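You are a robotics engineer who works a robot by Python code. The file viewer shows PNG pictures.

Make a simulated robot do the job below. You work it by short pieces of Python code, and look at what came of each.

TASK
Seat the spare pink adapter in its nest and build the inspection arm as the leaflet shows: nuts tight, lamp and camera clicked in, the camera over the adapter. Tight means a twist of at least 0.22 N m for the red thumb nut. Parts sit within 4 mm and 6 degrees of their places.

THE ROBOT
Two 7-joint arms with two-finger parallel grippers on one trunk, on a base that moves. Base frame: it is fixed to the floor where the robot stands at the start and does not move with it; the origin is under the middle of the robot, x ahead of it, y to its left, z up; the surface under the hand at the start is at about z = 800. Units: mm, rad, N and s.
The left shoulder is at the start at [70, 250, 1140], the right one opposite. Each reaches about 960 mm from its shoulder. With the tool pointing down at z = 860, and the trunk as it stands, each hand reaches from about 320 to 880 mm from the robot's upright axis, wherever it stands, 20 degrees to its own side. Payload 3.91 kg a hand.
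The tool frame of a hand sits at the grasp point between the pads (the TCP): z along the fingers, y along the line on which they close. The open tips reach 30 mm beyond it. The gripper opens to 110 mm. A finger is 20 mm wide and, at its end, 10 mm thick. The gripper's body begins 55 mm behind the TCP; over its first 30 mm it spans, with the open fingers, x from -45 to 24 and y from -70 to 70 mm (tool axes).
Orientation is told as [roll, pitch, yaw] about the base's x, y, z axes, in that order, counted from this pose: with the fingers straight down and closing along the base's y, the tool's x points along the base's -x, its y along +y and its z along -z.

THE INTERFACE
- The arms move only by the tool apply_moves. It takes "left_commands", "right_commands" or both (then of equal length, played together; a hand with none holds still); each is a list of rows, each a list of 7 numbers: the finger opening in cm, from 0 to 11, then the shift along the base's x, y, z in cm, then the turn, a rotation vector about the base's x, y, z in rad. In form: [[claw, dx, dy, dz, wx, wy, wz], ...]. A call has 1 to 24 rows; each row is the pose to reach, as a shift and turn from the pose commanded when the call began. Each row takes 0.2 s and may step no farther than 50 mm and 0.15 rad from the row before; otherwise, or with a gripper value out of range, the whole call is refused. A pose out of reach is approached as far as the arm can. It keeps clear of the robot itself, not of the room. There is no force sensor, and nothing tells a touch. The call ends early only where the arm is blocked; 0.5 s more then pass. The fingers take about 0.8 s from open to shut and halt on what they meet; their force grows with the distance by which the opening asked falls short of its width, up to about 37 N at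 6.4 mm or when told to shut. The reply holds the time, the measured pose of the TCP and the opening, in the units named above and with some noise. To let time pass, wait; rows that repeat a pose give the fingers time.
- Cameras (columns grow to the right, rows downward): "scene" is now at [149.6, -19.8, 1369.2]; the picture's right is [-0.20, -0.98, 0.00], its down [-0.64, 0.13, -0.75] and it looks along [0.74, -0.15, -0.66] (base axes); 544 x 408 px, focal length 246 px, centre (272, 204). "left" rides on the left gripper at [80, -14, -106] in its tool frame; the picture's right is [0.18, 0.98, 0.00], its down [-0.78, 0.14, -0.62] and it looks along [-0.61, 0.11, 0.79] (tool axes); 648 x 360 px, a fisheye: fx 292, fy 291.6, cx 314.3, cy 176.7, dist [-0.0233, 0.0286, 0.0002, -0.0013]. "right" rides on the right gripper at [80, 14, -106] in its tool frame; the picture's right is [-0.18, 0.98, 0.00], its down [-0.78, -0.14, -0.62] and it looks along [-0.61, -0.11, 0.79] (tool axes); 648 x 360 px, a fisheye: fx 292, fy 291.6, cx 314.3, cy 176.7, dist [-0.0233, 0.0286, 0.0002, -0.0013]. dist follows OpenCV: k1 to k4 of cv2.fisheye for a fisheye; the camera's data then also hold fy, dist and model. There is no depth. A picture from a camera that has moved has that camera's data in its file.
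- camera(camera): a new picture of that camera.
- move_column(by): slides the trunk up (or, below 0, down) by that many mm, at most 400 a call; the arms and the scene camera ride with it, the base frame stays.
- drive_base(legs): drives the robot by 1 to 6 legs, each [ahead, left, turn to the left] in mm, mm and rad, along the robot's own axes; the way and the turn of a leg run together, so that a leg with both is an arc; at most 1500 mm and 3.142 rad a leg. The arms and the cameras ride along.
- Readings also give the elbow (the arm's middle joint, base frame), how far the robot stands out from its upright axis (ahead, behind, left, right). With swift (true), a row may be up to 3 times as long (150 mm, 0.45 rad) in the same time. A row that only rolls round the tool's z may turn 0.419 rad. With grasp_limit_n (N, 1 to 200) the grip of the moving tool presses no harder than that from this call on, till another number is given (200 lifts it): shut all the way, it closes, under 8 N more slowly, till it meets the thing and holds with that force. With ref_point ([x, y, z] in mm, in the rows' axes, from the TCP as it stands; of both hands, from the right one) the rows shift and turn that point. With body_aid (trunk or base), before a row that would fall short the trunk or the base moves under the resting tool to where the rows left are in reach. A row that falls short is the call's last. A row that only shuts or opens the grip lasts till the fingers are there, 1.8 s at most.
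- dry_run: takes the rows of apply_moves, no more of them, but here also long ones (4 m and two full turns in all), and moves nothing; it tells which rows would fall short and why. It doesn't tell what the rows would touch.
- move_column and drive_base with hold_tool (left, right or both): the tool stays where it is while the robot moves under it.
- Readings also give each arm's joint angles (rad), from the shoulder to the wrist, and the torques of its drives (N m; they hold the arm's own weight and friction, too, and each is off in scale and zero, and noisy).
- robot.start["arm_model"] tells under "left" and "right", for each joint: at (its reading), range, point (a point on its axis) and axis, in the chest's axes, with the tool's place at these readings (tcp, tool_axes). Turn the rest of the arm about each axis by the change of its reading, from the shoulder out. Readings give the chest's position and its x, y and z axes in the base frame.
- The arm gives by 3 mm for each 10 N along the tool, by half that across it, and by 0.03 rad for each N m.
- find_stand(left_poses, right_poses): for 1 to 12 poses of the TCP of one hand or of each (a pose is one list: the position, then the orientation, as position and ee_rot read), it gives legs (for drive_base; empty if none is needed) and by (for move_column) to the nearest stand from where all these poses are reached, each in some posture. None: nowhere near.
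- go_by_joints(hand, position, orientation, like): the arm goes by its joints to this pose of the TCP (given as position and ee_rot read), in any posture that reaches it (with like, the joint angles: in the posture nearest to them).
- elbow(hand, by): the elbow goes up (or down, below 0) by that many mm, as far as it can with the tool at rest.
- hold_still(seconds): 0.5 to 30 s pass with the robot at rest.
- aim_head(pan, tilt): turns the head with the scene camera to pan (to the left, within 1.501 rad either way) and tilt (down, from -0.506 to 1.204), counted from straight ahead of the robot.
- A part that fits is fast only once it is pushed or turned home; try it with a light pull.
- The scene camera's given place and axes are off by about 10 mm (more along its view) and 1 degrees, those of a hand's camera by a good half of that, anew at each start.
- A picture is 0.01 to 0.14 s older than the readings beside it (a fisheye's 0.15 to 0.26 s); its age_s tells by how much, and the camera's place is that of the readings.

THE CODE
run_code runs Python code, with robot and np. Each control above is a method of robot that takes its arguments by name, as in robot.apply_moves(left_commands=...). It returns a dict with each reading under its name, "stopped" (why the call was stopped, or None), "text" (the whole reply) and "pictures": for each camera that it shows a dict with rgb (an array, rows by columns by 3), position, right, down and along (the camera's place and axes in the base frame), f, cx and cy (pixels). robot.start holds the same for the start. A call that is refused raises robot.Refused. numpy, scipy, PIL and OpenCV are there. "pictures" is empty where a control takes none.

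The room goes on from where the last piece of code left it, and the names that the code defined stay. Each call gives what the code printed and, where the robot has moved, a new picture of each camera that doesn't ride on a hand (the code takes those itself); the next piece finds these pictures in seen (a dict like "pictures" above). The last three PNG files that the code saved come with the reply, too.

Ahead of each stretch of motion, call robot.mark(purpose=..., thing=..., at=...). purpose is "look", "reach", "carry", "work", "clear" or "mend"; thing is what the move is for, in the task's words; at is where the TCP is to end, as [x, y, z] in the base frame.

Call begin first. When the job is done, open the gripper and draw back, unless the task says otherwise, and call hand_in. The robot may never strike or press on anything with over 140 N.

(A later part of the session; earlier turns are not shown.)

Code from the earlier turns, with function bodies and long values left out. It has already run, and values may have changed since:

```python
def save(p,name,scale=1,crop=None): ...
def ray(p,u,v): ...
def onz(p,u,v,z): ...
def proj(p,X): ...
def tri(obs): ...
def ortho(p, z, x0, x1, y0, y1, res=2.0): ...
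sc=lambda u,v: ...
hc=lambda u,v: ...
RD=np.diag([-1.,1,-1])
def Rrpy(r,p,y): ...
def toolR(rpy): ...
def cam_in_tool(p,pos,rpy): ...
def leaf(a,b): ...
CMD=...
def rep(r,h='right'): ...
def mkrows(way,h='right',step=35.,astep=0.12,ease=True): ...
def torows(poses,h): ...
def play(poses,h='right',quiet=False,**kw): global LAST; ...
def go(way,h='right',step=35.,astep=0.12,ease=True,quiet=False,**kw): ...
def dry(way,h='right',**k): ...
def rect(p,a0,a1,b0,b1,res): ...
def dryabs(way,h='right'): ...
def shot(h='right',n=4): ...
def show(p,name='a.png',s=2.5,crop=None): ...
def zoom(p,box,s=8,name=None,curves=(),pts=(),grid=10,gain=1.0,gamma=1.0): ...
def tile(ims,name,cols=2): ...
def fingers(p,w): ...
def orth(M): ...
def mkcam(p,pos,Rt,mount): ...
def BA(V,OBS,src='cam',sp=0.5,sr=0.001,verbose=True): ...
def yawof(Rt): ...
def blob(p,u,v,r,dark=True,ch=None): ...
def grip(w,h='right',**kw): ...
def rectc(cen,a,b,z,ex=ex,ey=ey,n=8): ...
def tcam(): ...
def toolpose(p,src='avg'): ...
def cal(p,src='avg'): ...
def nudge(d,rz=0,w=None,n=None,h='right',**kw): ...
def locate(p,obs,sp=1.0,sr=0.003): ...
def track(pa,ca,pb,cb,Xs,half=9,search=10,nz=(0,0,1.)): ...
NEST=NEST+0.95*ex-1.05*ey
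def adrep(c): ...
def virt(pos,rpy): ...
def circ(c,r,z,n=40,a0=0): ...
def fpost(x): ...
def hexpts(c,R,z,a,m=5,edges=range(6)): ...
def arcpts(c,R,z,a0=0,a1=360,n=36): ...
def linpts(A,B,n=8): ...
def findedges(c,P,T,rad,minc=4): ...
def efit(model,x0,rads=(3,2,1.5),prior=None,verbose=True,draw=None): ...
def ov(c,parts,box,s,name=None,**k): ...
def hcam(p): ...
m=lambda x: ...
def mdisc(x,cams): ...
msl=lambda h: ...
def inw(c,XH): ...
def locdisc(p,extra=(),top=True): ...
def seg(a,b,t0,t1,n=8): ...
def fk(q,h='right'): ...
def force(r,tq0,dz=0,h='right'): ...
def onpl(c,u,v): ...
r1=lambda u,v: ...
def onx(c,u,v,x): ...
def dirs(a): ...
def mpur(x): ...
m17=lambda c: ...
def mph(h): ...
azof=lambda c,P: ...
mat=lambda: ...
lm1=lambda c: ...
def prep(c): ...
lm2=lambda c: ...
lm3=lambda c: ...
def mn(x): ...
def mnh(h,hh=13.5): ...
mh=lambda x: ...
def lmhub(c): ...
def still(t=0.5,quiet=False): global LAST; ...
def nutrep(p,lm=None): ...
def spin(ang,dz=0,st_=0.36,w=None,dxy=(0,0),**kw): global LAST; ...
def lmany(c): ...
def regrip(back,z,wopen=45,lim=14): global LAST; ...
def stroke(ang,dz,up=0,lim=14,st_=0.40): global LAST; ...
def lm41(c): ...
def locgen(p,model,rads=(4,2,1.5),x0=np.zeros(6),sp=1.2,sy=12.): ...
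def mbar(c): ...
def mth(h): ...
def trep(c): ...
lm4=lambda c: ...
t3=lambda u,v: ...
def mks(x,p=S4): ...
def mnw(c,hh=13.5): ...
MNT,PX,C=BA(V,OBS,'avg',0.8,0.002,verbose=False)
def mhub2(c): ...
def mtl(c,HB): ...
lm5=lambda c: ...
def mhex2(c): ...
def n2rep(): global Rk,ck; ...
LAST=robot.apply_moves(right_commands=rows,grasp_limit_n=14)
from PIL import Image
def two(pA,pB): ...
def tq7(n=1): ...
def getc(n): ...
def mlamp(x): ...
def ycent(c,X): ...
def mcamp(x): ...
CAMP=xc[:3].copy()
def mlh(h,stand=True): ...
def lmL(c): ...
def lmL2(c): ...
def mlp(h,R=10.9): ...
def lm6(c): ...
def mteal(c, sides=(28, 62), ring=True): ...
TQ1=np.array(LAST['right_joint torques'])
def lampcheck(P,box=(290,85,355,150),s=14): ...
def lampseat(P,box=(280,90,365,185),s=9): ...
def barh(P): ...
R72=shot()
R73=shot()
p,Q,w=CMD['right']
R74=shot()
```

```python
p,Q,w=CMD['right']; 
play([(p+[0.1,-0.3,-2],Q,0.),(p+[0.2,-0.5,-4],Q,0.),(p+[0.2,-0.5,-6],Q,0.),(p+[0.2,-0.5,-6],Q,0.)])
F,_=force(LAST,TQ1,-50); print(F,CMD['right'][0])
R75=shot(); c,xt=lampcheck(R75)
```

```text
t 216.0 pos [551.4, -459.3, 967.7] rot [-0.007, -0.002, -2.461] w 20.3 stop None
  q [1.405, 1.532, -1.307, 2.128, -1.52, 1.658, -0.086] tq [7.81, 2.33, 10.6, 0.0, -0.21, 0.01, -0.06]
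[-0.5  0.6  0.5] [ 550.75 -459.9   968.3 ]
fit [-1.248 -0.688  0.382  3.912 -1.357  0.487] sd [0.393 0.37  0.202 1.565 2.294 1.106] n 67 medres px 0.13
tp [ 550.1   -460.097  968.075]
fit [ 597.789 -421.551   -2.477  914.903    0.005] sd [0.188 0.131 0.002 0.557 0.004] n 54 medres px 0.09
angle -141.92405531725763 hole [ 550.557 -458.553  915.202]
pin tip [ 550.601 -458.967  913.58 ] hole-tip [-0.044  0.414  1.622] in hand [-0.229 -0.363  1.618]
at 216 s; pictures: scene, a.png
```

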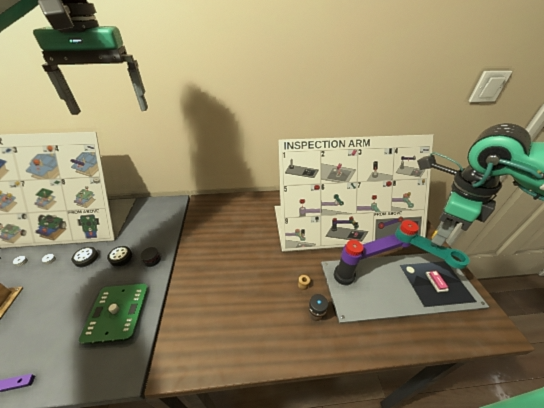

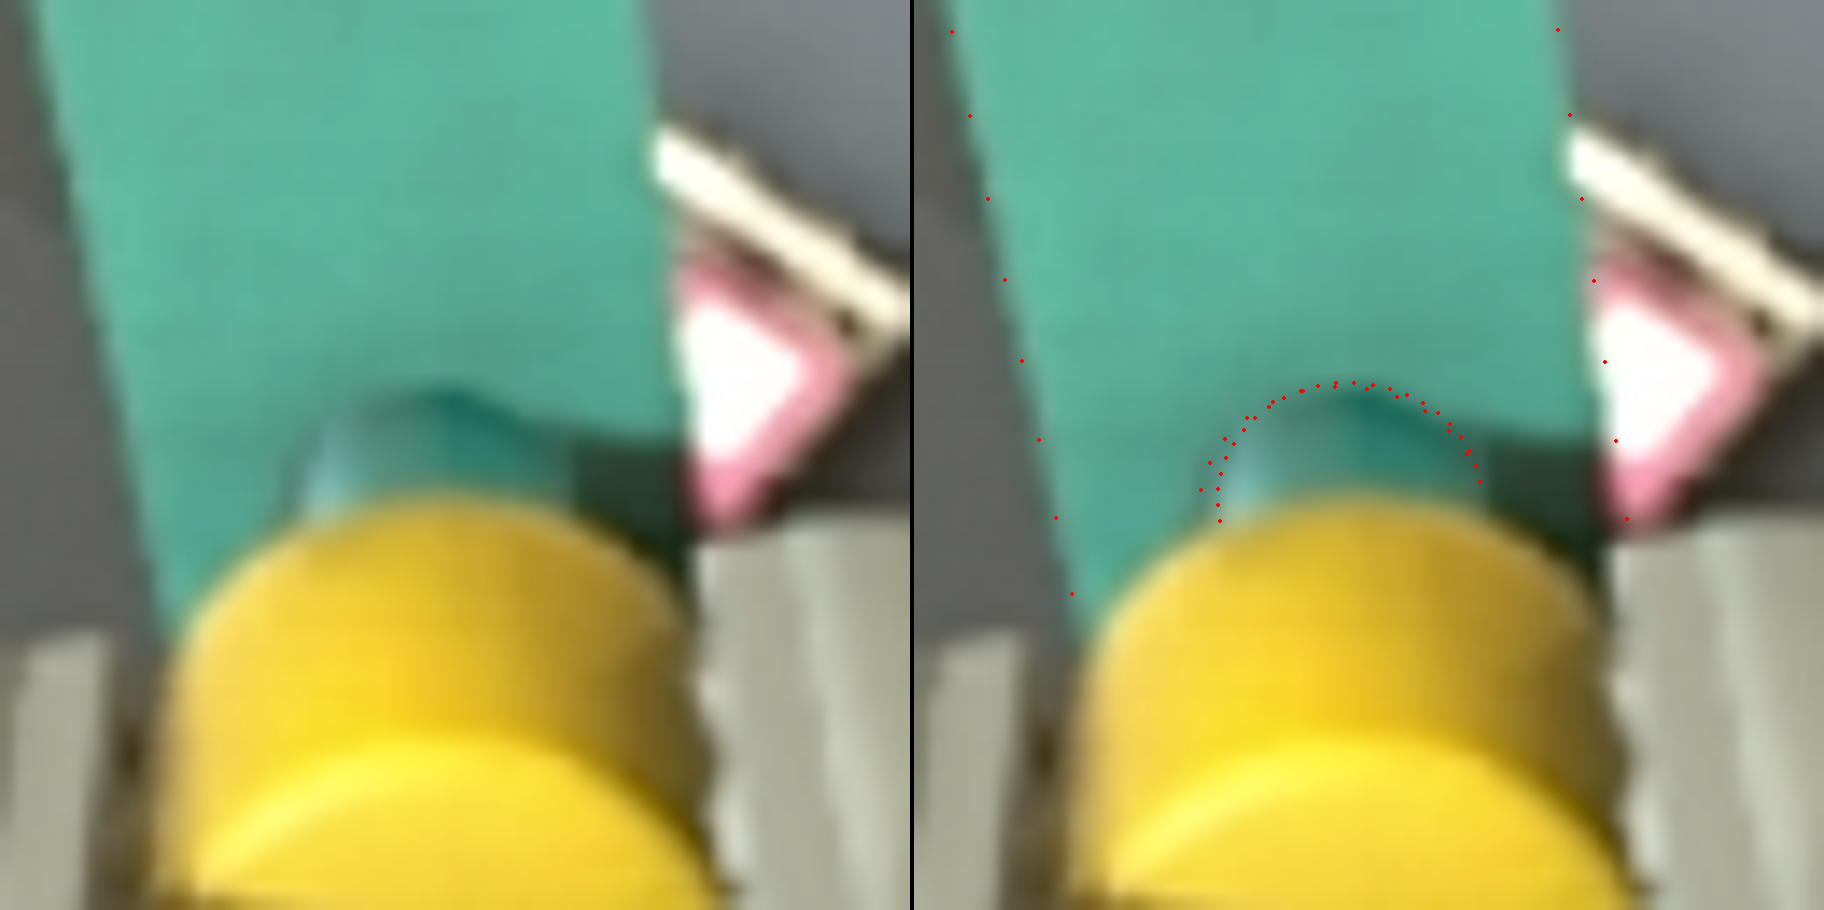

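```python
robot.mark(purpose="work",thing="yellow lamp",at=[550.5,-459.3,948])
p,Q,w=CMD['right']; 
play([(np.array([550.4,-459.5,z]),Q,0.) for z in (964,958,952,948,945,942)])
F,_=force(LAST,TQ1,-50); print(F,CMD['right'][0])
R76=shot(n=2); barh(R76)
play([(np.array([550.3,-459.5,z]),Q,0.) for z in (940,938,936,936)])
F,_=force(LAST,TQ1,-50); print(F,CMD['right'][0])
R77=shot(); c=lampseat(R77); barh(R77)
```

```text
t 217.3 pos [549.3, -459.7, 948.6] rot [0.002, -0.002, -2.462] w 20.3 stop None
  q [1.368, 1.536, -1.325, 2.135, -1.557, 1.611, -0.084] tq [2.49, 0.3, 3.82, 2.19, 0.86, -0.62, -0.01]
[-0.2 -4.5 18.1] [ 550.4 -459.5  942. ]
nut [-60.9    0.91 -10.11] bar [ -0.9   -0.1   -0.02 -34.15] lamp [ -0.88   0.13 -15.01  18.17] gap 0.94
t 218.2 pos [549.2, -459.7, 948.3] rot [0.004, 0.0, -2.462] w 20.3 stop None
  q [1.365, 1.534, -1.325, 2.131, -1.56, 1.607, -0.084] tq [-0.64, -0.6, -1.09, 2.31, 1.13, -0.86, -0.02]
[-0.5 -5.9 30.1] [ 550.3 -459.5  936. ]
fit [-0.331 -0.144  0.271  4.694 -1.556 -0.748] sd [0.348 0.31  0.183 1.41  2.316 1.061] n 68 medres px 0.08
tp [ 549.265 -459.649  948.627]
fit [ -0.88    0.092 -15.027  18.165] sd [0.192 0.089 0.323 0.096] n 39 medres px 0.21
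lamp top in world [ 550.063 -459.148  933.603]
nut [-60.93   0.92  -9.79] bar [ -0.91  -0.12  -0.02 -34.13] lamp [ -0.88   0.08 -15.02  18.16] gap 0.9
at 218 s; pictures: scene, a.png
```

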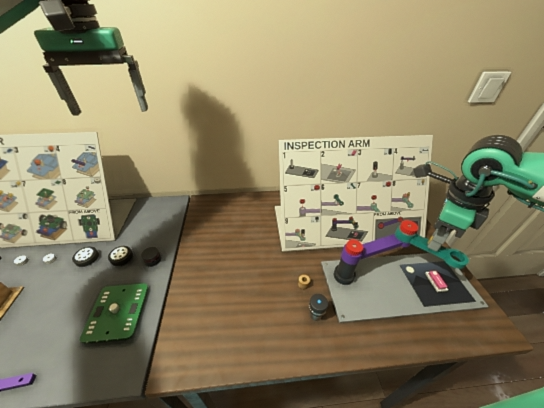

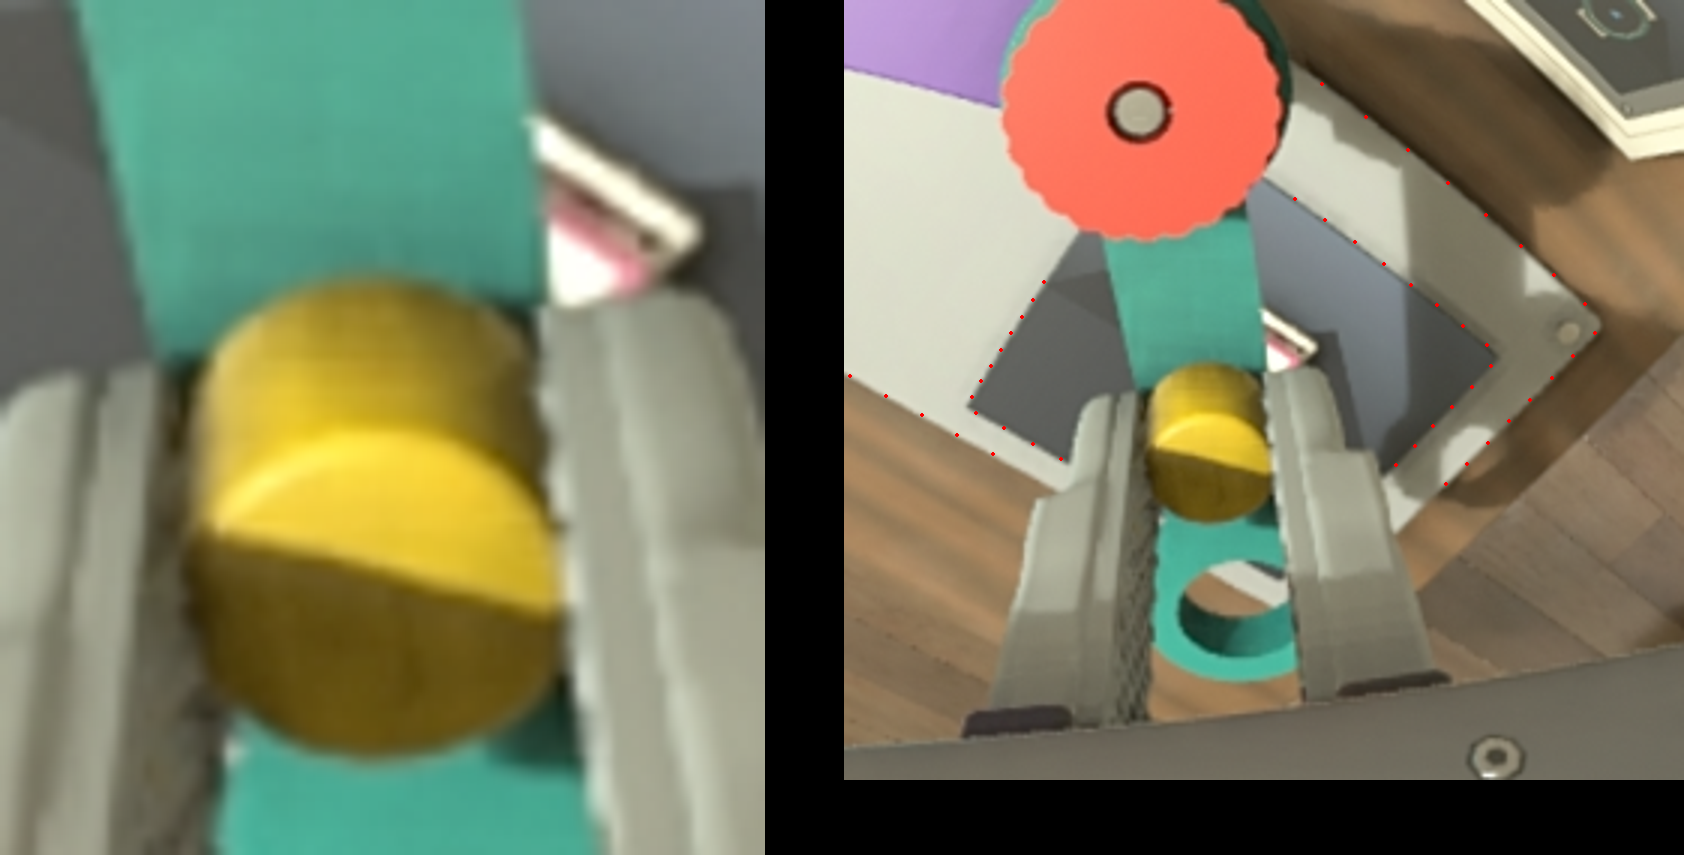

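```python
p,Q,w=CMD['right']; 
play([(np.array([550.4,-459.4,z]),Q,0.) for z in (940,944,948,950.5,951.5)],quiet=True)
F,_=force(LAST,TQ1,-50); print(951.5,F,LAST['right_position'],LAST['right_joint torques'])
for z in (952.3,953.1,953.9):
    if F[2]<-3.2 or LAST['right_position'][2]>950.2: break
    play([(np.array([550.4,-459.4,z]),Q,0.)],quiet=True)
    F,_=force(LAST,TQ1,-50); print(z,F,LAST['right_position'],LAST['right_joint torques'])
R78=shot(); c=lampseat(R78); barh(R78)
```

```text
951.5 [-0.4 -2.9  0.3] [549.4, -459.7, 948.6] [7.49, 2.5, 10.8, 1.57, 0.5, -0.47, -0.03]
952.3 [ 0.7 -2.9 -4.9] [549.4, -459.7, 948.7] [8.95, 2.42, 12.47, 1.55, 0.63, -0.25, 0.02]
fit [-0.193 -0.239  0.455  5.579 -1.799 -1.15 ] sd [0.375 0.319 0.192 1.434 2.516 1.1  ] n 68 medres px 0.08
tp [ 549.527 -459.683  948.929]
fit [ -0.912   0.071 -14.986  18.167] sd [0.139 0.084 0.241 0.093] n 39 medres px 0.2
lamp top in world [ 550.286 -459.145  933.945]
nut [-60.92   0.88  -9.65] bar [ -0.9   -0.14  -0.02 -34.15] lamp [ -0.88   0.04 -15.04  18.17] gap 0.92
at 220 s; pictures: scene, a.png
```

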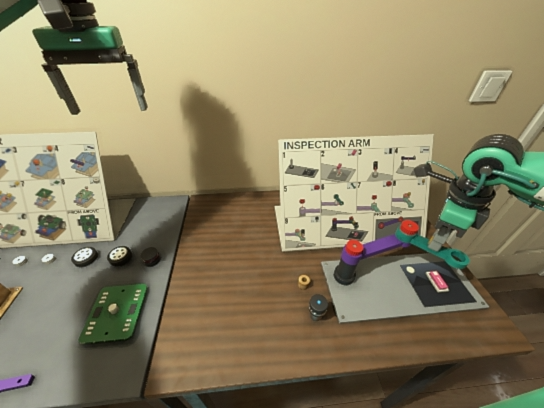

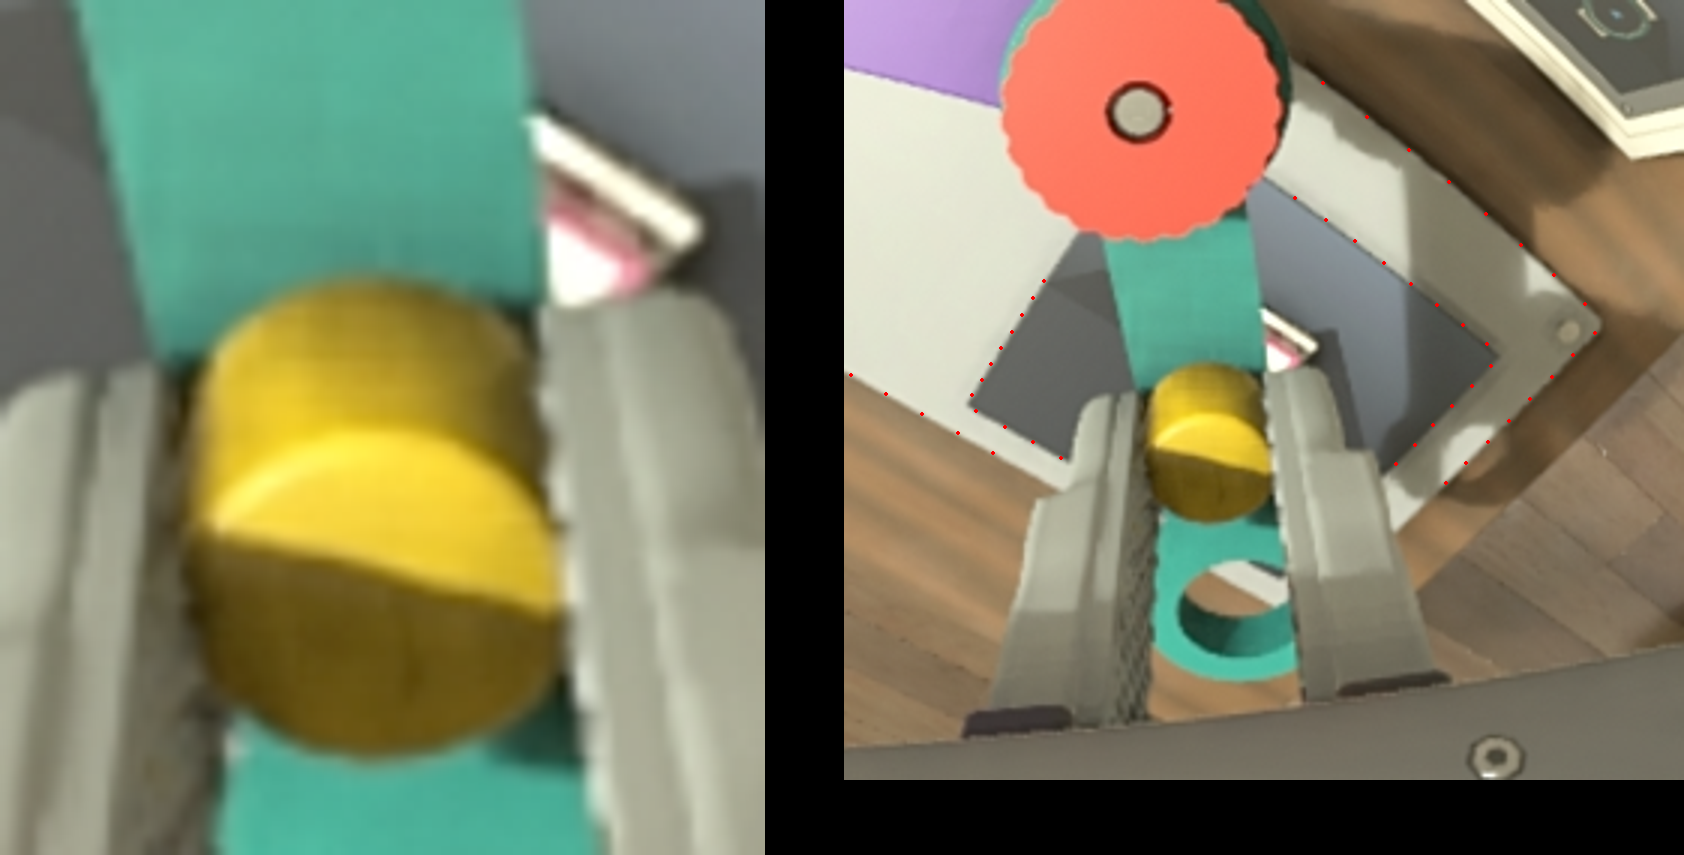

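```python
robot.mark(purpose="clear",thing="yellow lamp",at=[550.2,-459.7,980])
p,Q,w=CMD['right']; p2=np.array([550.2,-459.7,950.0])
play([(p2,Q,0.),(p2,Q,34.)])
print(force(LAST,TQ1,-50))
go([(p2+[0,0,30],None,38)],step=16,ease=False)
R79=shot(n=2)
robot.mark(purpose="reach",thing="camera",at=[500.3,-170,874])
go([([540,-420,988],None,42),([503,-205,965],None,52),([500.3,-172,930],None,52),([499.8,-171.0,903],None,52)],step=42)
still(quiet=True); rep(LAST)
R80=shot()
Image.fromarray(np.vstack([R79['rgb'],R80['rgb']])).resize((1296,1440),Image.LANCZOS).save('a.png')
```

```text
t 220.7 pos [548.9, -457.3, 950.6] rot [-0.005, 0.003, -2.463] w 34.3 stop None
  q [1.365, 1.541, -1.318, 2.138, -1.548, 1.609, -0.084] tq [7.37, 2.57, 10.49, 0.15, 0.15, 0.15, -0.04]
(array([ 0.8, -0.2,  0.3]), -0.1)
t 221.8 pos [550.7, -458.6, 978.8] rot [-0.003, 0.0, -2.461] w 38.2 stop None
  q [1.4, 1.531, -1.265, 2.129, -1.504, 1.686, -0.08] tq [7.85, 3.02, 10.18, -0.03, 0.13, 0.02, -0.03]
t 224.5 pos [500.7, -168.2, 900.9] rot [-0.003, 0.002, -2.462] w 52.0 stop None
  q [1.421, 0.852, -1.517, 2.417, -1.684, 1.602, 0.883] tq [13.26, 1.39, 8.6, 2.12, 0.07, 0.06, -0.02]
t 225.0 pos [500.6, -168.3, 901.0] rot [-0.003, 0.002, -2.462] w 52.0 stop None
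  q [1.421, 0.852, -1.517, 2.417, -1.684, 1.602, 0.881] tq [13.16, 1.25, 8.59, 2.09, 0.03, 0.11, -0.03]
at 225 s; pictures: scene, a.png
```

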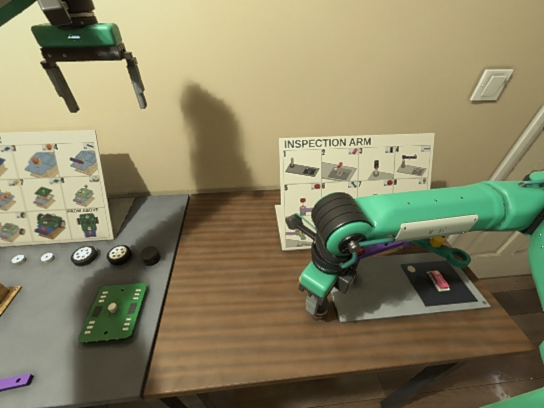

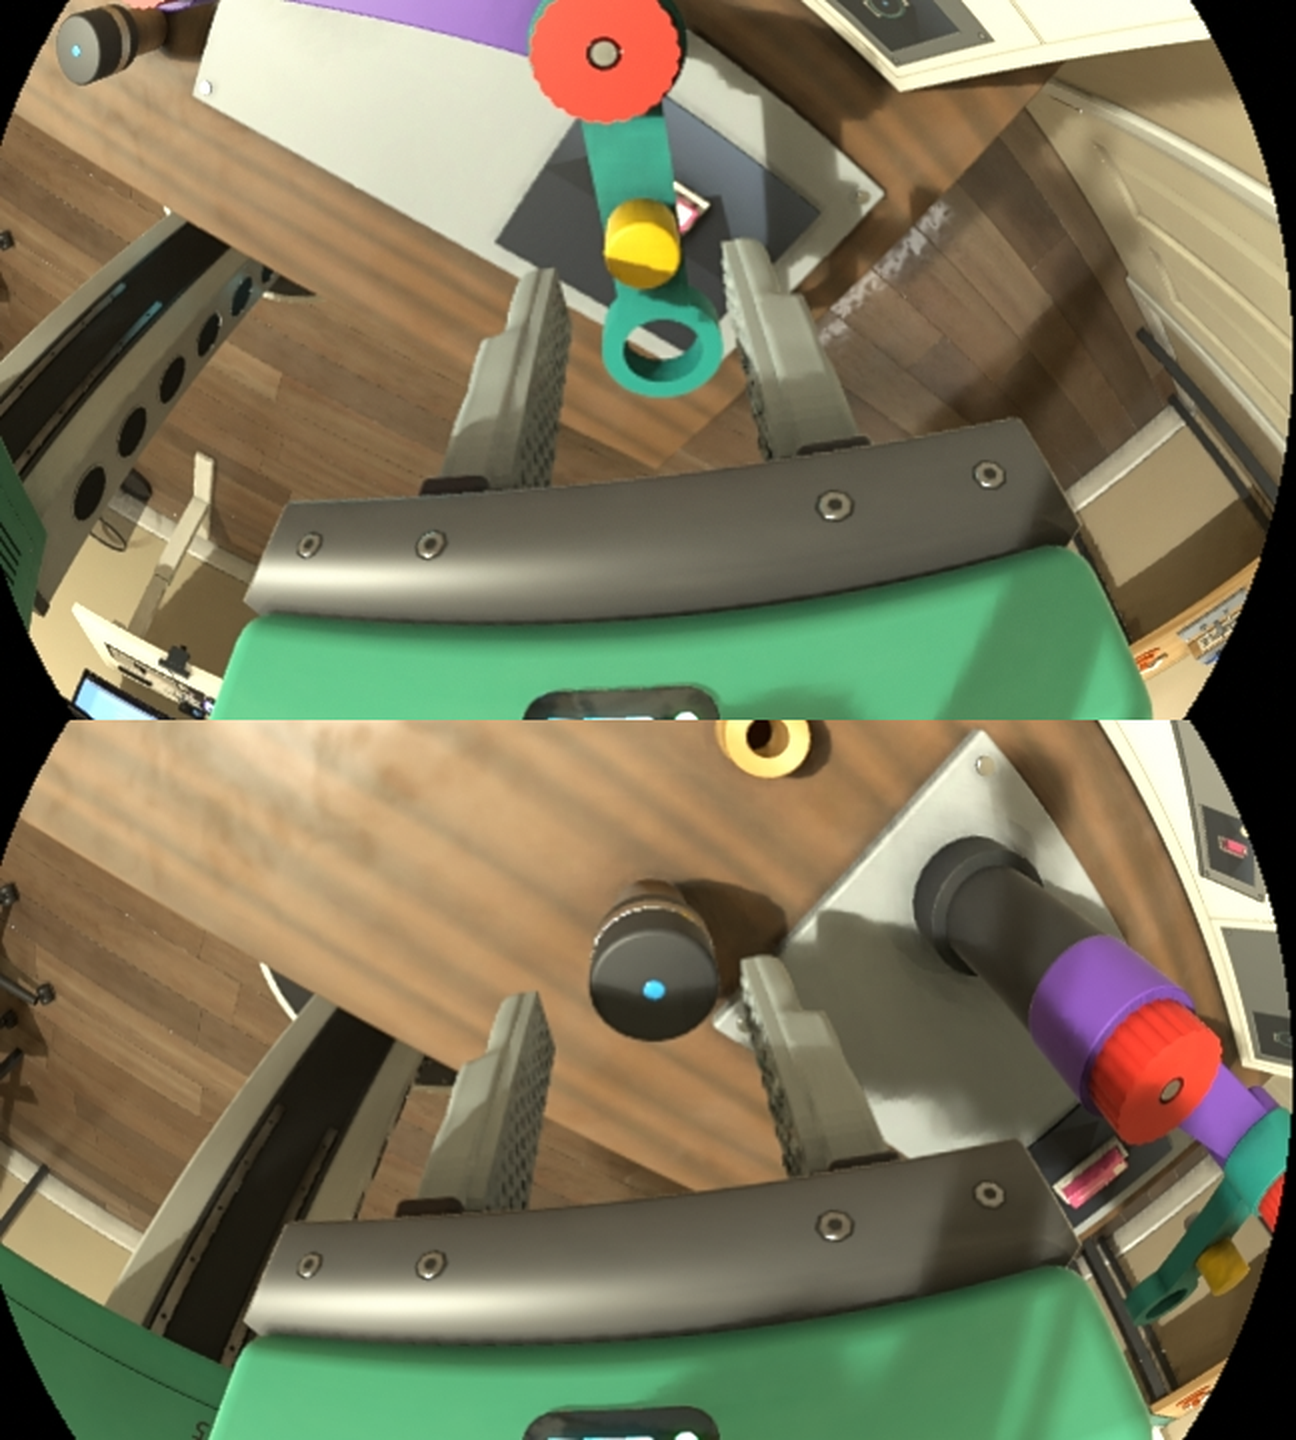

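```python
c79,parts=locgen(R79,lm6,rads=(5,3,2,1.2),sp=3); print(c79['tp'])
xr=efit(lambda x:[(c79,arcpts(x[:2],x[3],x[2],-141-125,-141+125,30)),(c79,arcpts(x[:2],x[4],x[2],n=30))],[511,-489,915.6,22,14.2],rads=(3,2,1.2),prior=lambda x:[(x[2]-915.7)/0.3])
print('ring',xr,'off nest',xr[:2]-NEST[:2])
def lmC(c):
    az=azof(c,CAMP)
    return [seg('plFL','plNL',0.03,0.62,12),seg('plFL','plFR',0.02,0.14,6),arcpts(CAMP,18.2,859.5,az+95,az+265,18),arcpts(CAMP,18.2,859.5,az-50,az+50,12)]
c,p2=locgen(R80,lmC,rads=(3,2,1.2)); print(c['tp'],'camera part in hand',RD.T@c['tR'].T@(CAMP-c['tp']))
h=hcam(R80); x0=RD.T@c['tR'].T@(CAMP-c['tp'])
def mch(h,R=18.2): return lambda x:[(h,arcpts(x[:2],R,x[2],-85,85,20)),(h,arcpts(x[:2],R,x[2],130,230,14))]
x=efit(mch(h),x0)
# steel ring heights from side view
cs=C['R5']; az=azof(cs,CAMP)
for z0 in (843,836): efit(lambda y:[(cs,arcpts(CAMP,18.4,y[0],az-40,az+50,12))],[z0],rads=(2,1.2))
tile([ov(c79,[arcpts(xr[:2],xr[3],xr[2]),arcpts(xr[:2],xr[4],xr[2])],(290,90,380,205),7,grid=0),ov(c,p2,(280,60,395,175),7,grid=0,gamma=0.7)],'a.png')
```

```text
fit [-1.156 -1.362 -0.247  1.174 -1.764 -1.044] sd [0.496 0.347 0.238 1.429 2.788 1.052] n 66 medres px 0.17
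[ 549.549 -459.753  978.788]
fit [ 511.497 -489.229  915.7     22.055   14.265] sd [0.201 0.137 0.3   0.069 0.058] n 59 medres px 0.07
ring [ 511.497 -489.229  915.7     22.055   14.265] off nest [-1.876  0.255]
fit [-0.471  0.571 -1.092 -1.021  3.271 -2.185] sd [0.21  0.115 0.281 2.031 2.167 1.412] n 54 medres px 0.14
[ 499.914 -166.967  900.516] camera part in hand [  1.529   2.773 -41.041]
fit [  1.624   2.795 -41.162] sd [0.17 0.07 0.31] n 34 medres px 0.12
fit [843.239] sd [0.11] n 12 medres px 0.04
fit [837.033] sd [0.114] n 12 medres px 0.03
at 225 s; pictures: a.png
```

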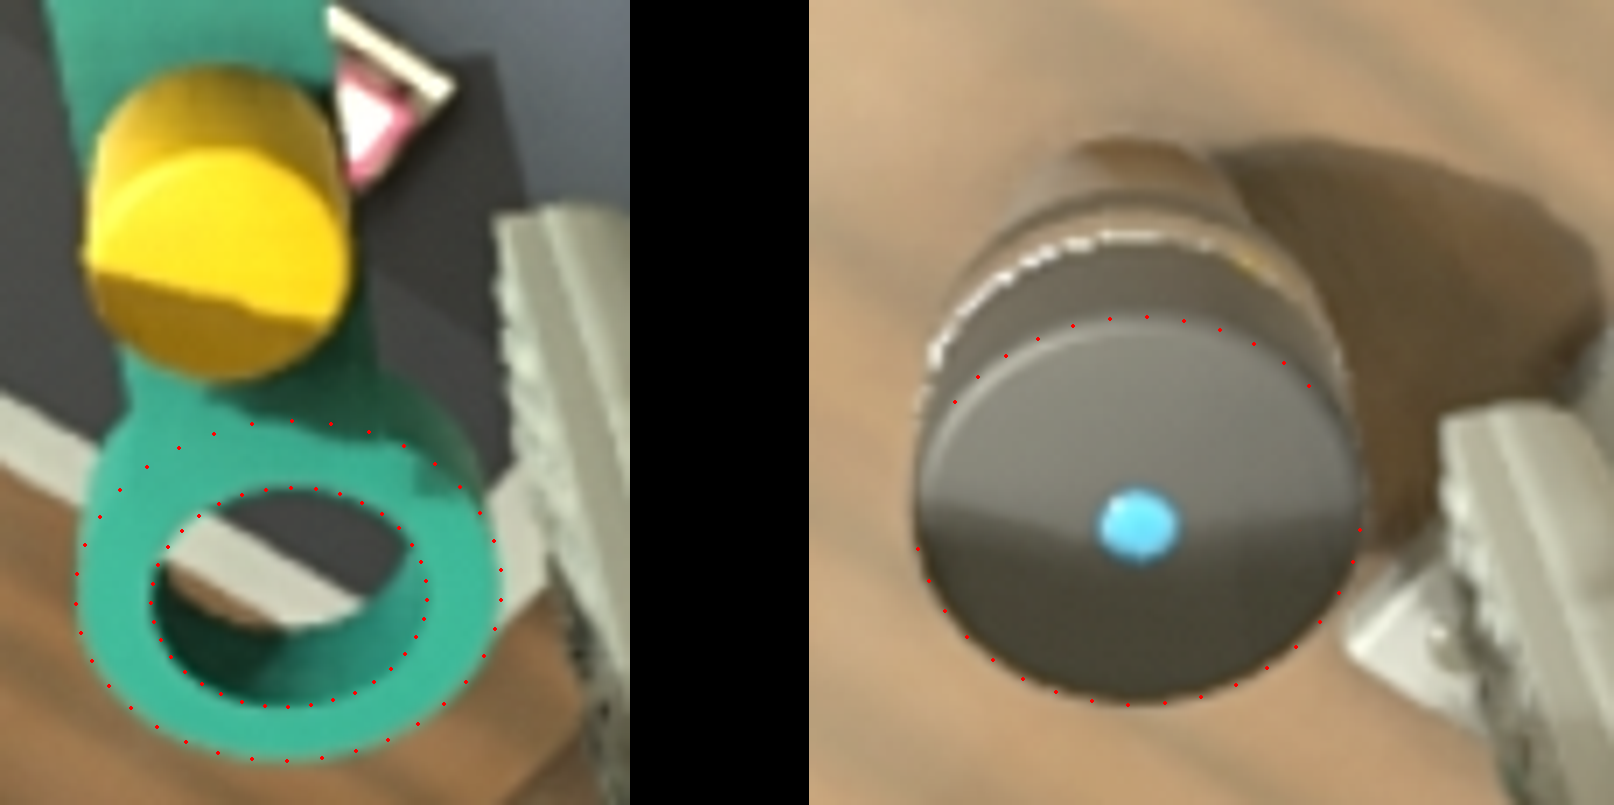

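```python
RING=xr[:3].copy()
go([([500.5,-173.0,888],None,49),([500.5,-173.0,875],None,46)],step=10)
still(quiet=True); rep(LAST)
R81=shot(); h=hcam(R81); c=cal(R81)
x0=RD.T@c['tR'].T@(CAMP-c['tp']); print('pred',x0)
x=efit(mch(h),x0,rads=(5,3,2,1.2)); print(inw(c,x))
ov(h,[e for _,e in mch(h)(x)],(250,70,400,210),7,'a.png',grid=0,gamma=0.7)
```

```text
t 226.5 pos [500.9, -171.5, 874.1] rot [-0.008, -0.001, -2.463] w 46.2 stop None
  q [1.365, 0.866, -1.553, 2.403, -1.763, 1.571, 0.857] tq [13.45, 1.13, 8.98, 3.02, 0.15, 0.14, 0.0]
t 227.0 pos [500.9, -171.4, 874.2] rot [-0.008, 0.001, -2.461] w 46.2 stop None
  q [1.365, 0.866, -1.553, 2.405, -1.763, 1.571, 0.857] tq [13.08, 1.06, 8.74, 2.89, 0.07, 0.06, -0.02]
pred [ -0.046  -1.352 -14.124]
fit [ -0.585  -1.154 -13.41 ] sd [0.184 0.075 0.262] n 34 medres px 0.18
[ 500.849 -169.796  860.178]
at 227 s; pictures: scene, a.png
```

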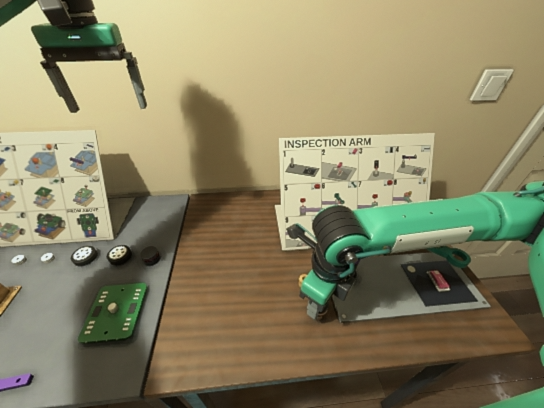

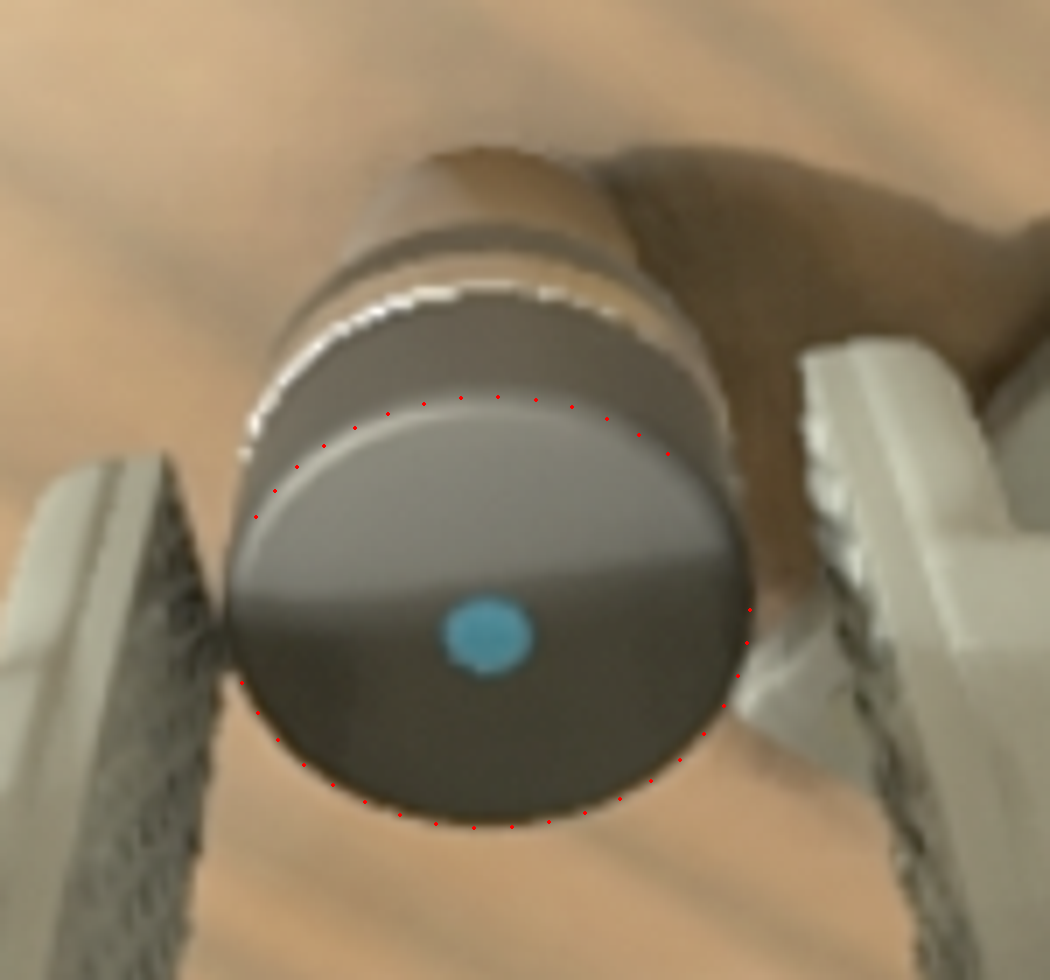

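```python
p,Q,w=CMD['right']; p2=p+np.array([-0.4,0.7,1.0])
play([(p2,Q,42.),(p2,Q,0.)],grasp_limit_n=30)
still(quiet=True); rep(LAST)
R82=shot(); h=hcam(R82)
x=efit(mch(h),[-0.5,0,-14.5],rads=(4,2,1.2))
zoom(h,(250,70,400,210),7,'a.png',grid=0,gamma=0.7)
```

```text
t 227.8 pos [502.0, -171.4, 875.3] rot [-0.005, 0.002, -2.461] w 35.9 stop None
  q [1.367, 0.864, -1.552, 2.407, -1.763, 1.574, 0.86] tq [13.25, 1.56, 8.58, 3.29, -0.11, 0.14, 0.0]
t 228.3 pos [501.8, -171.5, 875.2] rot [-0.005, 0.002, -2.461] w 35.9 stop None
  q [1.367, 0.864, -1.552, 2.407, -1.763, 1.574, 0.86] tq [13.16, 1.43, 8.85, 2.72, 0.05, 0.1, -0.02]
fit [  0.601  -0.042 -14.851] sd [0.174 0.072 0.251] n 32 medres px 0.12
at 228 s; pictures: scene, a.png
```

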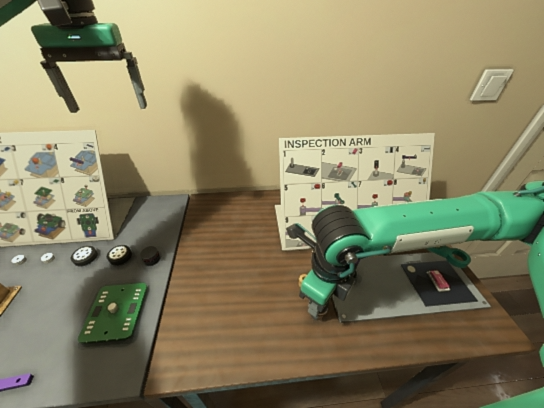

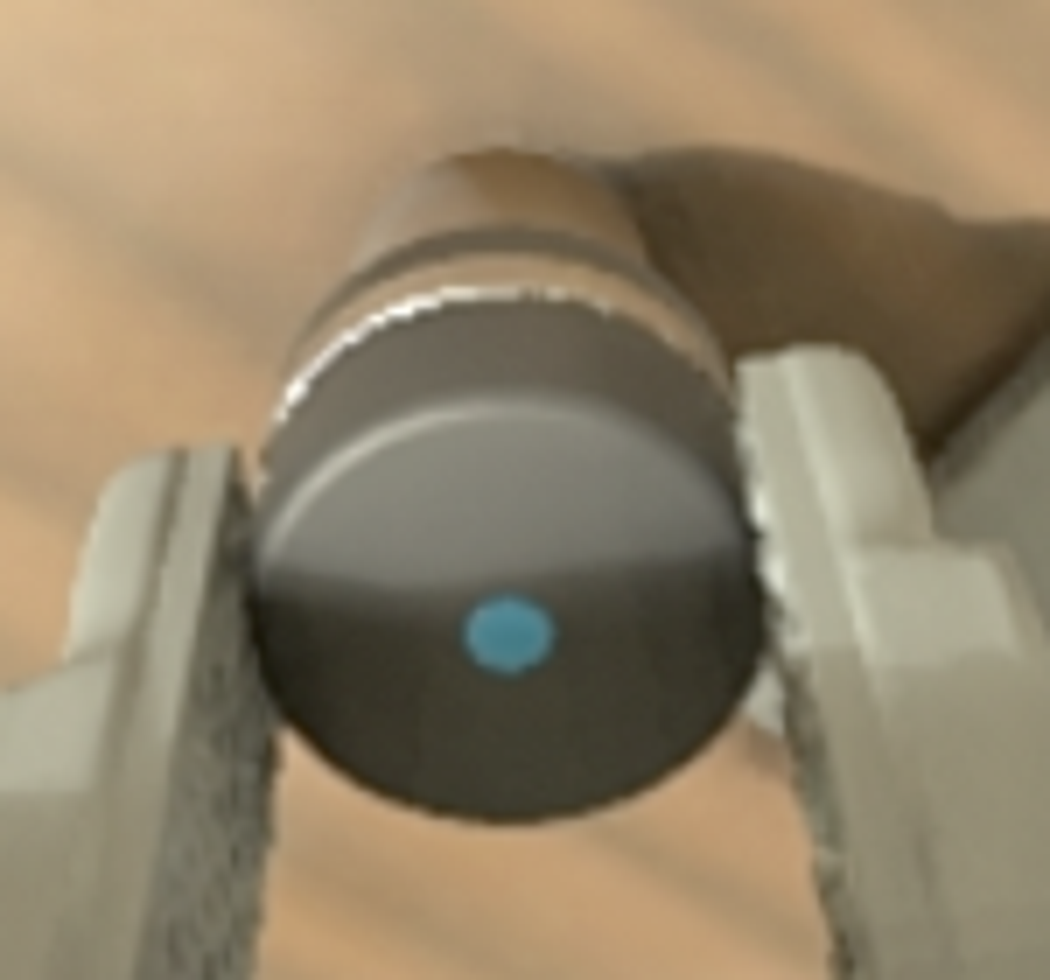

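```python
robot.mark(purpose="carry",thing="camera",at=[512,-488.8,960.6])
p,Q,w=CMD['right']
go([(p+[0,0,25],None,0),([500,-185,965],None,0),([502,-260,1008],None,0),([510,-455,1014],None,0),([512,-488.8,1010],None,0),([512,-488.8,1002],None,0)],step=38)
still(quiet=True); rep(LAST)
TQ1=np.array(LAST['right_joint torques'])
R83=shot(); h=hcam(R83)
Image.fromarray(R83['rgb']).resize((1296,720),Image.LANCZOS).save('b.png')
zoom(h,(260,50,400,210),7,'a.png',grid=10,gamma=0.8)
```

```text
t 231.7 pos [512.6, -486.3, 1001.6] rot [-0.005, 0.002, -2.461] w 35.9 stop None
  q [1.497, 1.655, -1.292, 2.164, -1.447, 1.735, -0.159] tq [5.99, 0.85, 10.08, -0.2, 0.1, 0.09, 0.07]
t 232.2 pos [512.9, -486.0, 1001.4] rot [-0.005, 0.002, -2.461] w 35.9 stop None
  q [1.497, 1.653, -1.292, 2.164, -1.447, 1.733, -0.159] tq [5.47, 0.99, 9.98, -0.43, 0.01, 0.01, 0.03]
at 232 s; pictures: scene, b.png, a.png
```

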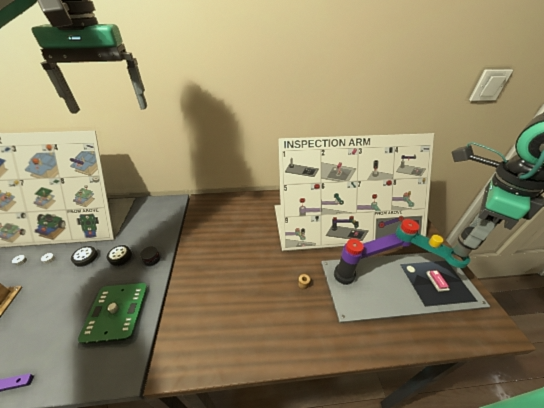

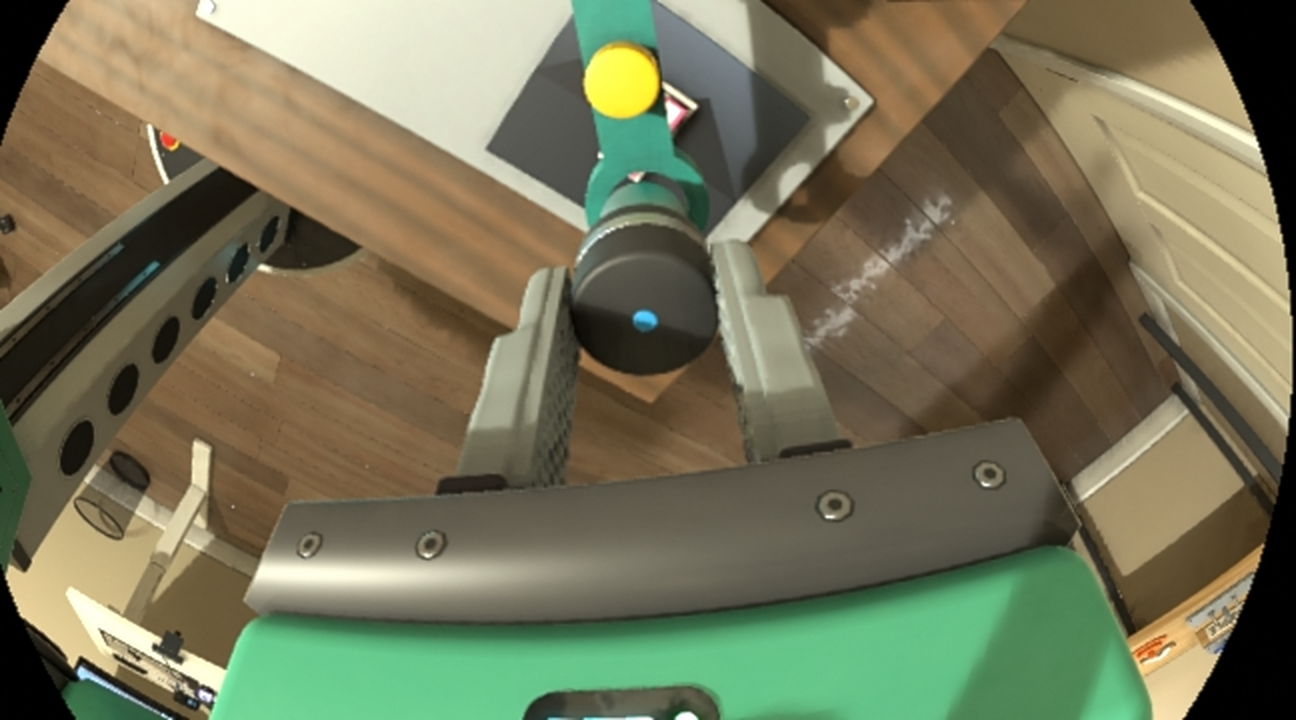

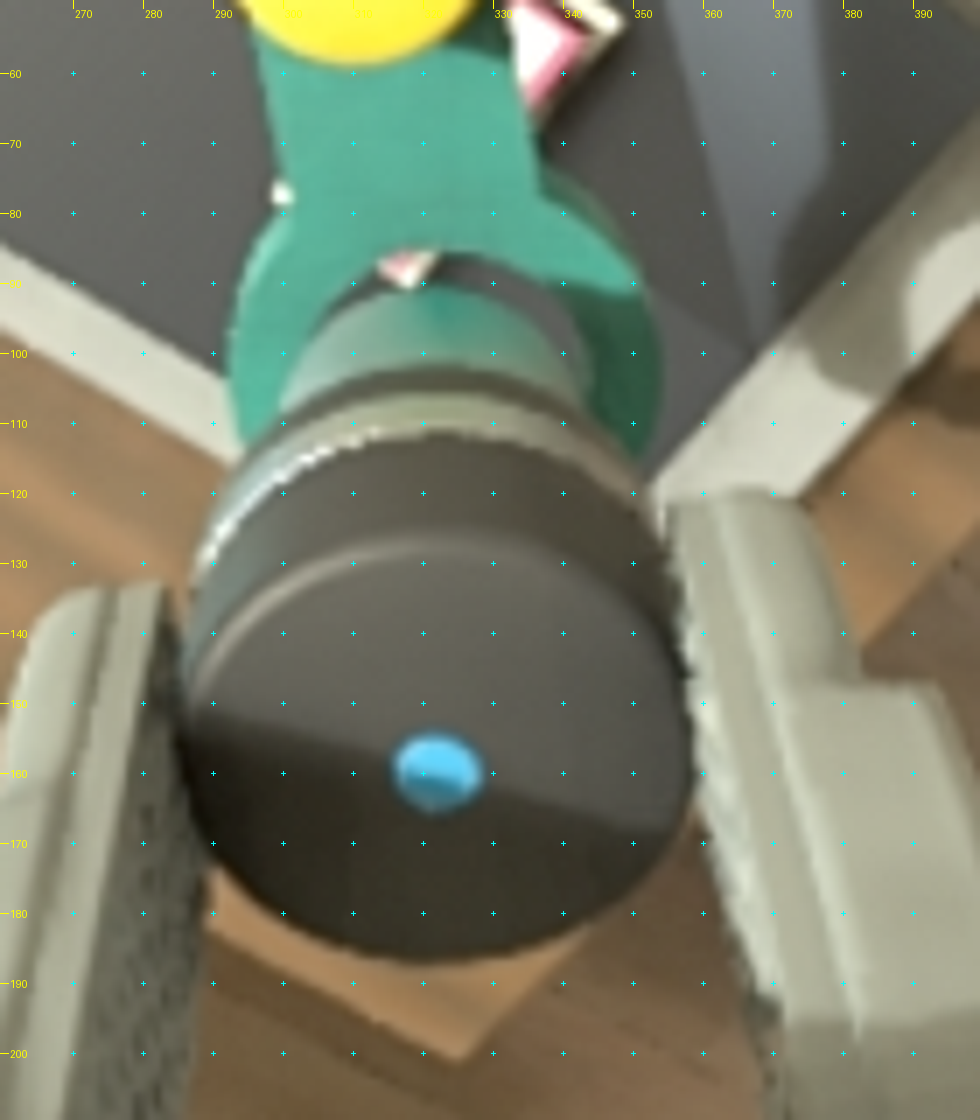

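```python
h=hcam(R83)
xtop=efit(mch(h),[0.6,0,-14.9],rads=(3,2,1.2))
for r in (13.7,14.0):
    xb=efit(lambda y:[(h,arcpts(y[:2],r,y[2],125,235,22))],[0.6,0,-73.5],rads=(2.5,1.5,1.2),prior=lambda y:[(y[2]-(xtop[2]-58.5))/0.05])
xb2=efit(lambda y:[(h,arcpts(y[:2],y[3],y[2],125,235,22))],[0.6,0,-73.5,13.8],rads=(2.5,1.5,1.2),prior=lambda y:[(y[0]-xtop[0])/0.05])
def lm7(c): return [seg('plNL','plNR',0.03,0.62,16),seg('mNL','mFL',0.04,0.75,10),seg('mNL','mNR',0.03,0.42,6),seg('mFL','mFR',0.35,0.95,8),seg('mFR','mNR',0.04,0.6,8),seg('plFR','plNR',0.03,0.6,8),seg('plFL','plFR',0.8,0.97,6)]
def ringcheck(P,tip,box=(280,60,365,125),s=10,inner=True):
    c,parts=locgen(P,lm7,rads=(3,2,1.2)); print('tp',c['tp'])
    a=-142
    def m(x):
        L=[(c,arcpts(x[:2],22.05,x[2],a+70,a+135,10)),(c,arcpts(x[:2],22.05,x[2],a-135,a-85,8))]
        if inner: L+=[(c,arcpts(x[:2],14.25,x[2],a+125,a+235,16))]
        return L
    xr=efit(m,RING,rads=(2.5,1.5,1.2),prior=lambda x:[(x[2]-915.7)/0.2])
    T=inw(c,tip); print('ring',xr,'tip',T,'ring-tip',xr-T,'in hand',RD.T@c['tR'].T@(xr-T))
    tile([zoom(c,box,s,grid=0,gamma=0.8),ov(c,[e for _,e in m(xr)]+[arcpts(T,13.8,T[2],a+100,a+260,24)],box,s,grid=0,gamma=0.8)],'a.png')
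    return c,xr
c,xr=ringcheck(R83,[xb2[0],xb2[1],xb2[2]])
```

```text
fit [ -0.099   0.118 -14.155] sd [0.16  0.064 0.232] n 34 medres px 0.12
fit [  0.186   0.053 -72.655] sd [0.066 0.09  0.05 ] n 21 medres px 0.07
fit [  0.548   0.044 -72.655] sd [0.068 0.092 0.05 ] n 21 medres px 0.08
fit [ -0.099   0.064 -72.464  13.509] sd [0.05  0.105 0.833 0.244] n 21 medres px 0.06
fit [-0.421 -0.464  0.599 -1.305 -1.515  2.746] sd [0.509 0.461 0.276 2.233 2.496 1.253] n 68 medres px 0.17
tp [ 512.36  -486.437 1001.522]
fit [ 511.585 -488.569  915.677] sd [0.091 0.097 0.197] n 32 medres px 0.25
ring [ 511.585 -488.569  915.677] tip [ 512.508 -486.153  929.058] ring-tip [ -0.923  -2.416 -13.382] in hand [  2.278   1.326 -13.372]
at 232 s; pictures: a.png
```

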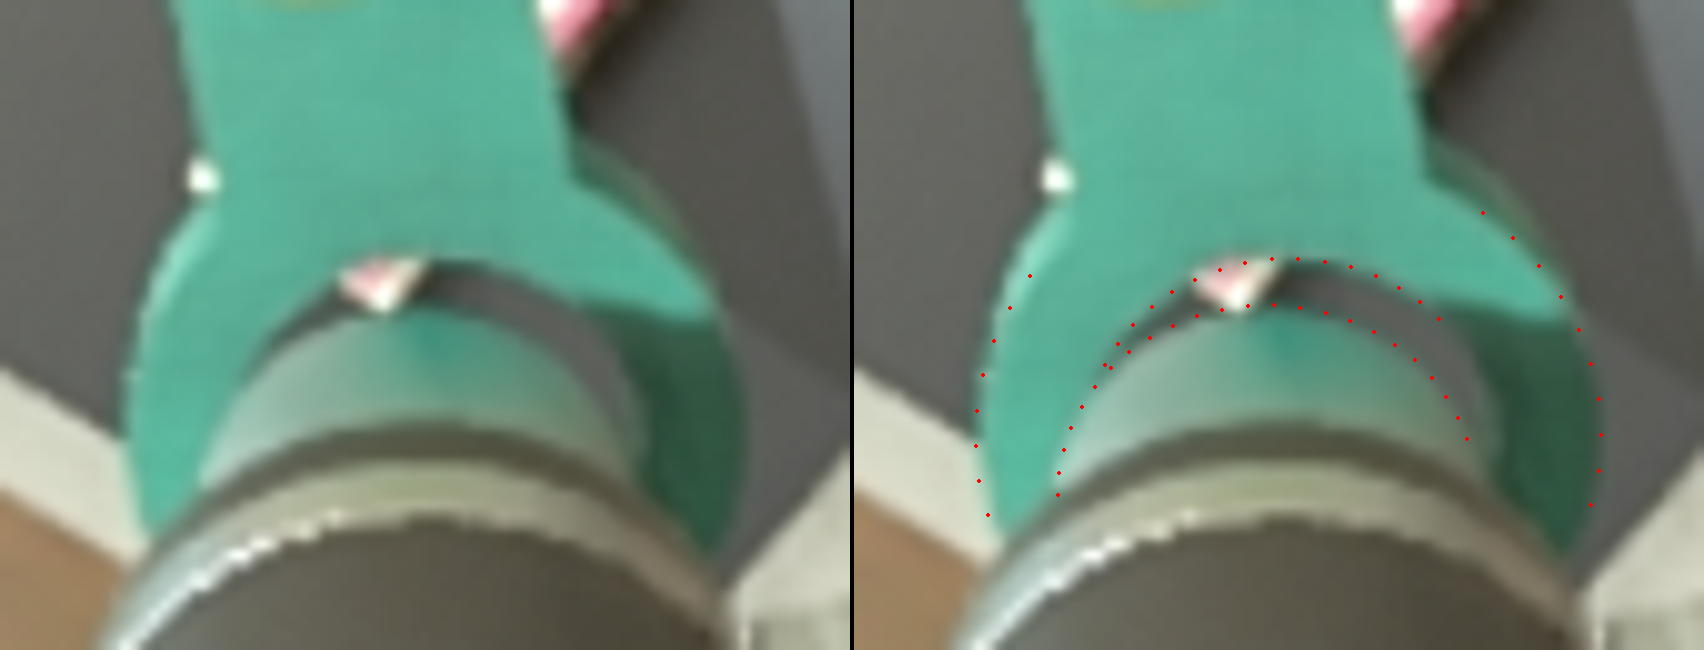

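```python
TIP=[0.7,0.05,-74.2]
p,Q,w=CMD['right']; d=np.array([-0.3,-1.6,0])
play([(p+d+[0,0,-4],Q,0.),(p+d+[0,0,-8],Q,0.),(p+d+[0,0,-10],Q,0.),(p+d+[0,0,-10],Q,0.)])
print(force(LAST,TQ1,-70),CMD['right'][0])
R84=shot(); c,xr=ringcheck(R84,TIP)
```

```text
t 233.1 pos [512.6, -489.9, 991.3] rot [-0.005, 0.002, -2.461] w 35.9 stop None
  q [1.48, 1.665, -1.307, 2.166, -1.463, 1.705, -0.171] tq [5.2, 1.48, 10.4, -0.49, 0.05, 0.05, 0.0]
(array([ 0.2, -0. , -0.7]), -0.03) [ 511.7 -490.4  992. ]
fit [-0.954  0.558  0.504 -0.002 -0.929  2.76 ] sd [0.414 0.361 0.239 1.797 2.116 1.123] n 68 medres px 0.08
tp [ 511.582 -489.156  991.673]
fit [ 511.566 -488.681  915.573] sd [0.096 0.086 0.25 ] n 33 medres px 0.19
ring [ 511.566 -488.681  915.573] tip [ 510.994 -489.328  917.473] ring-tip [ 0.572  0.647 -1.899] in hand [-0.848 -0.133 -1.902]
at 233 s; pictures: scene, a.png
```

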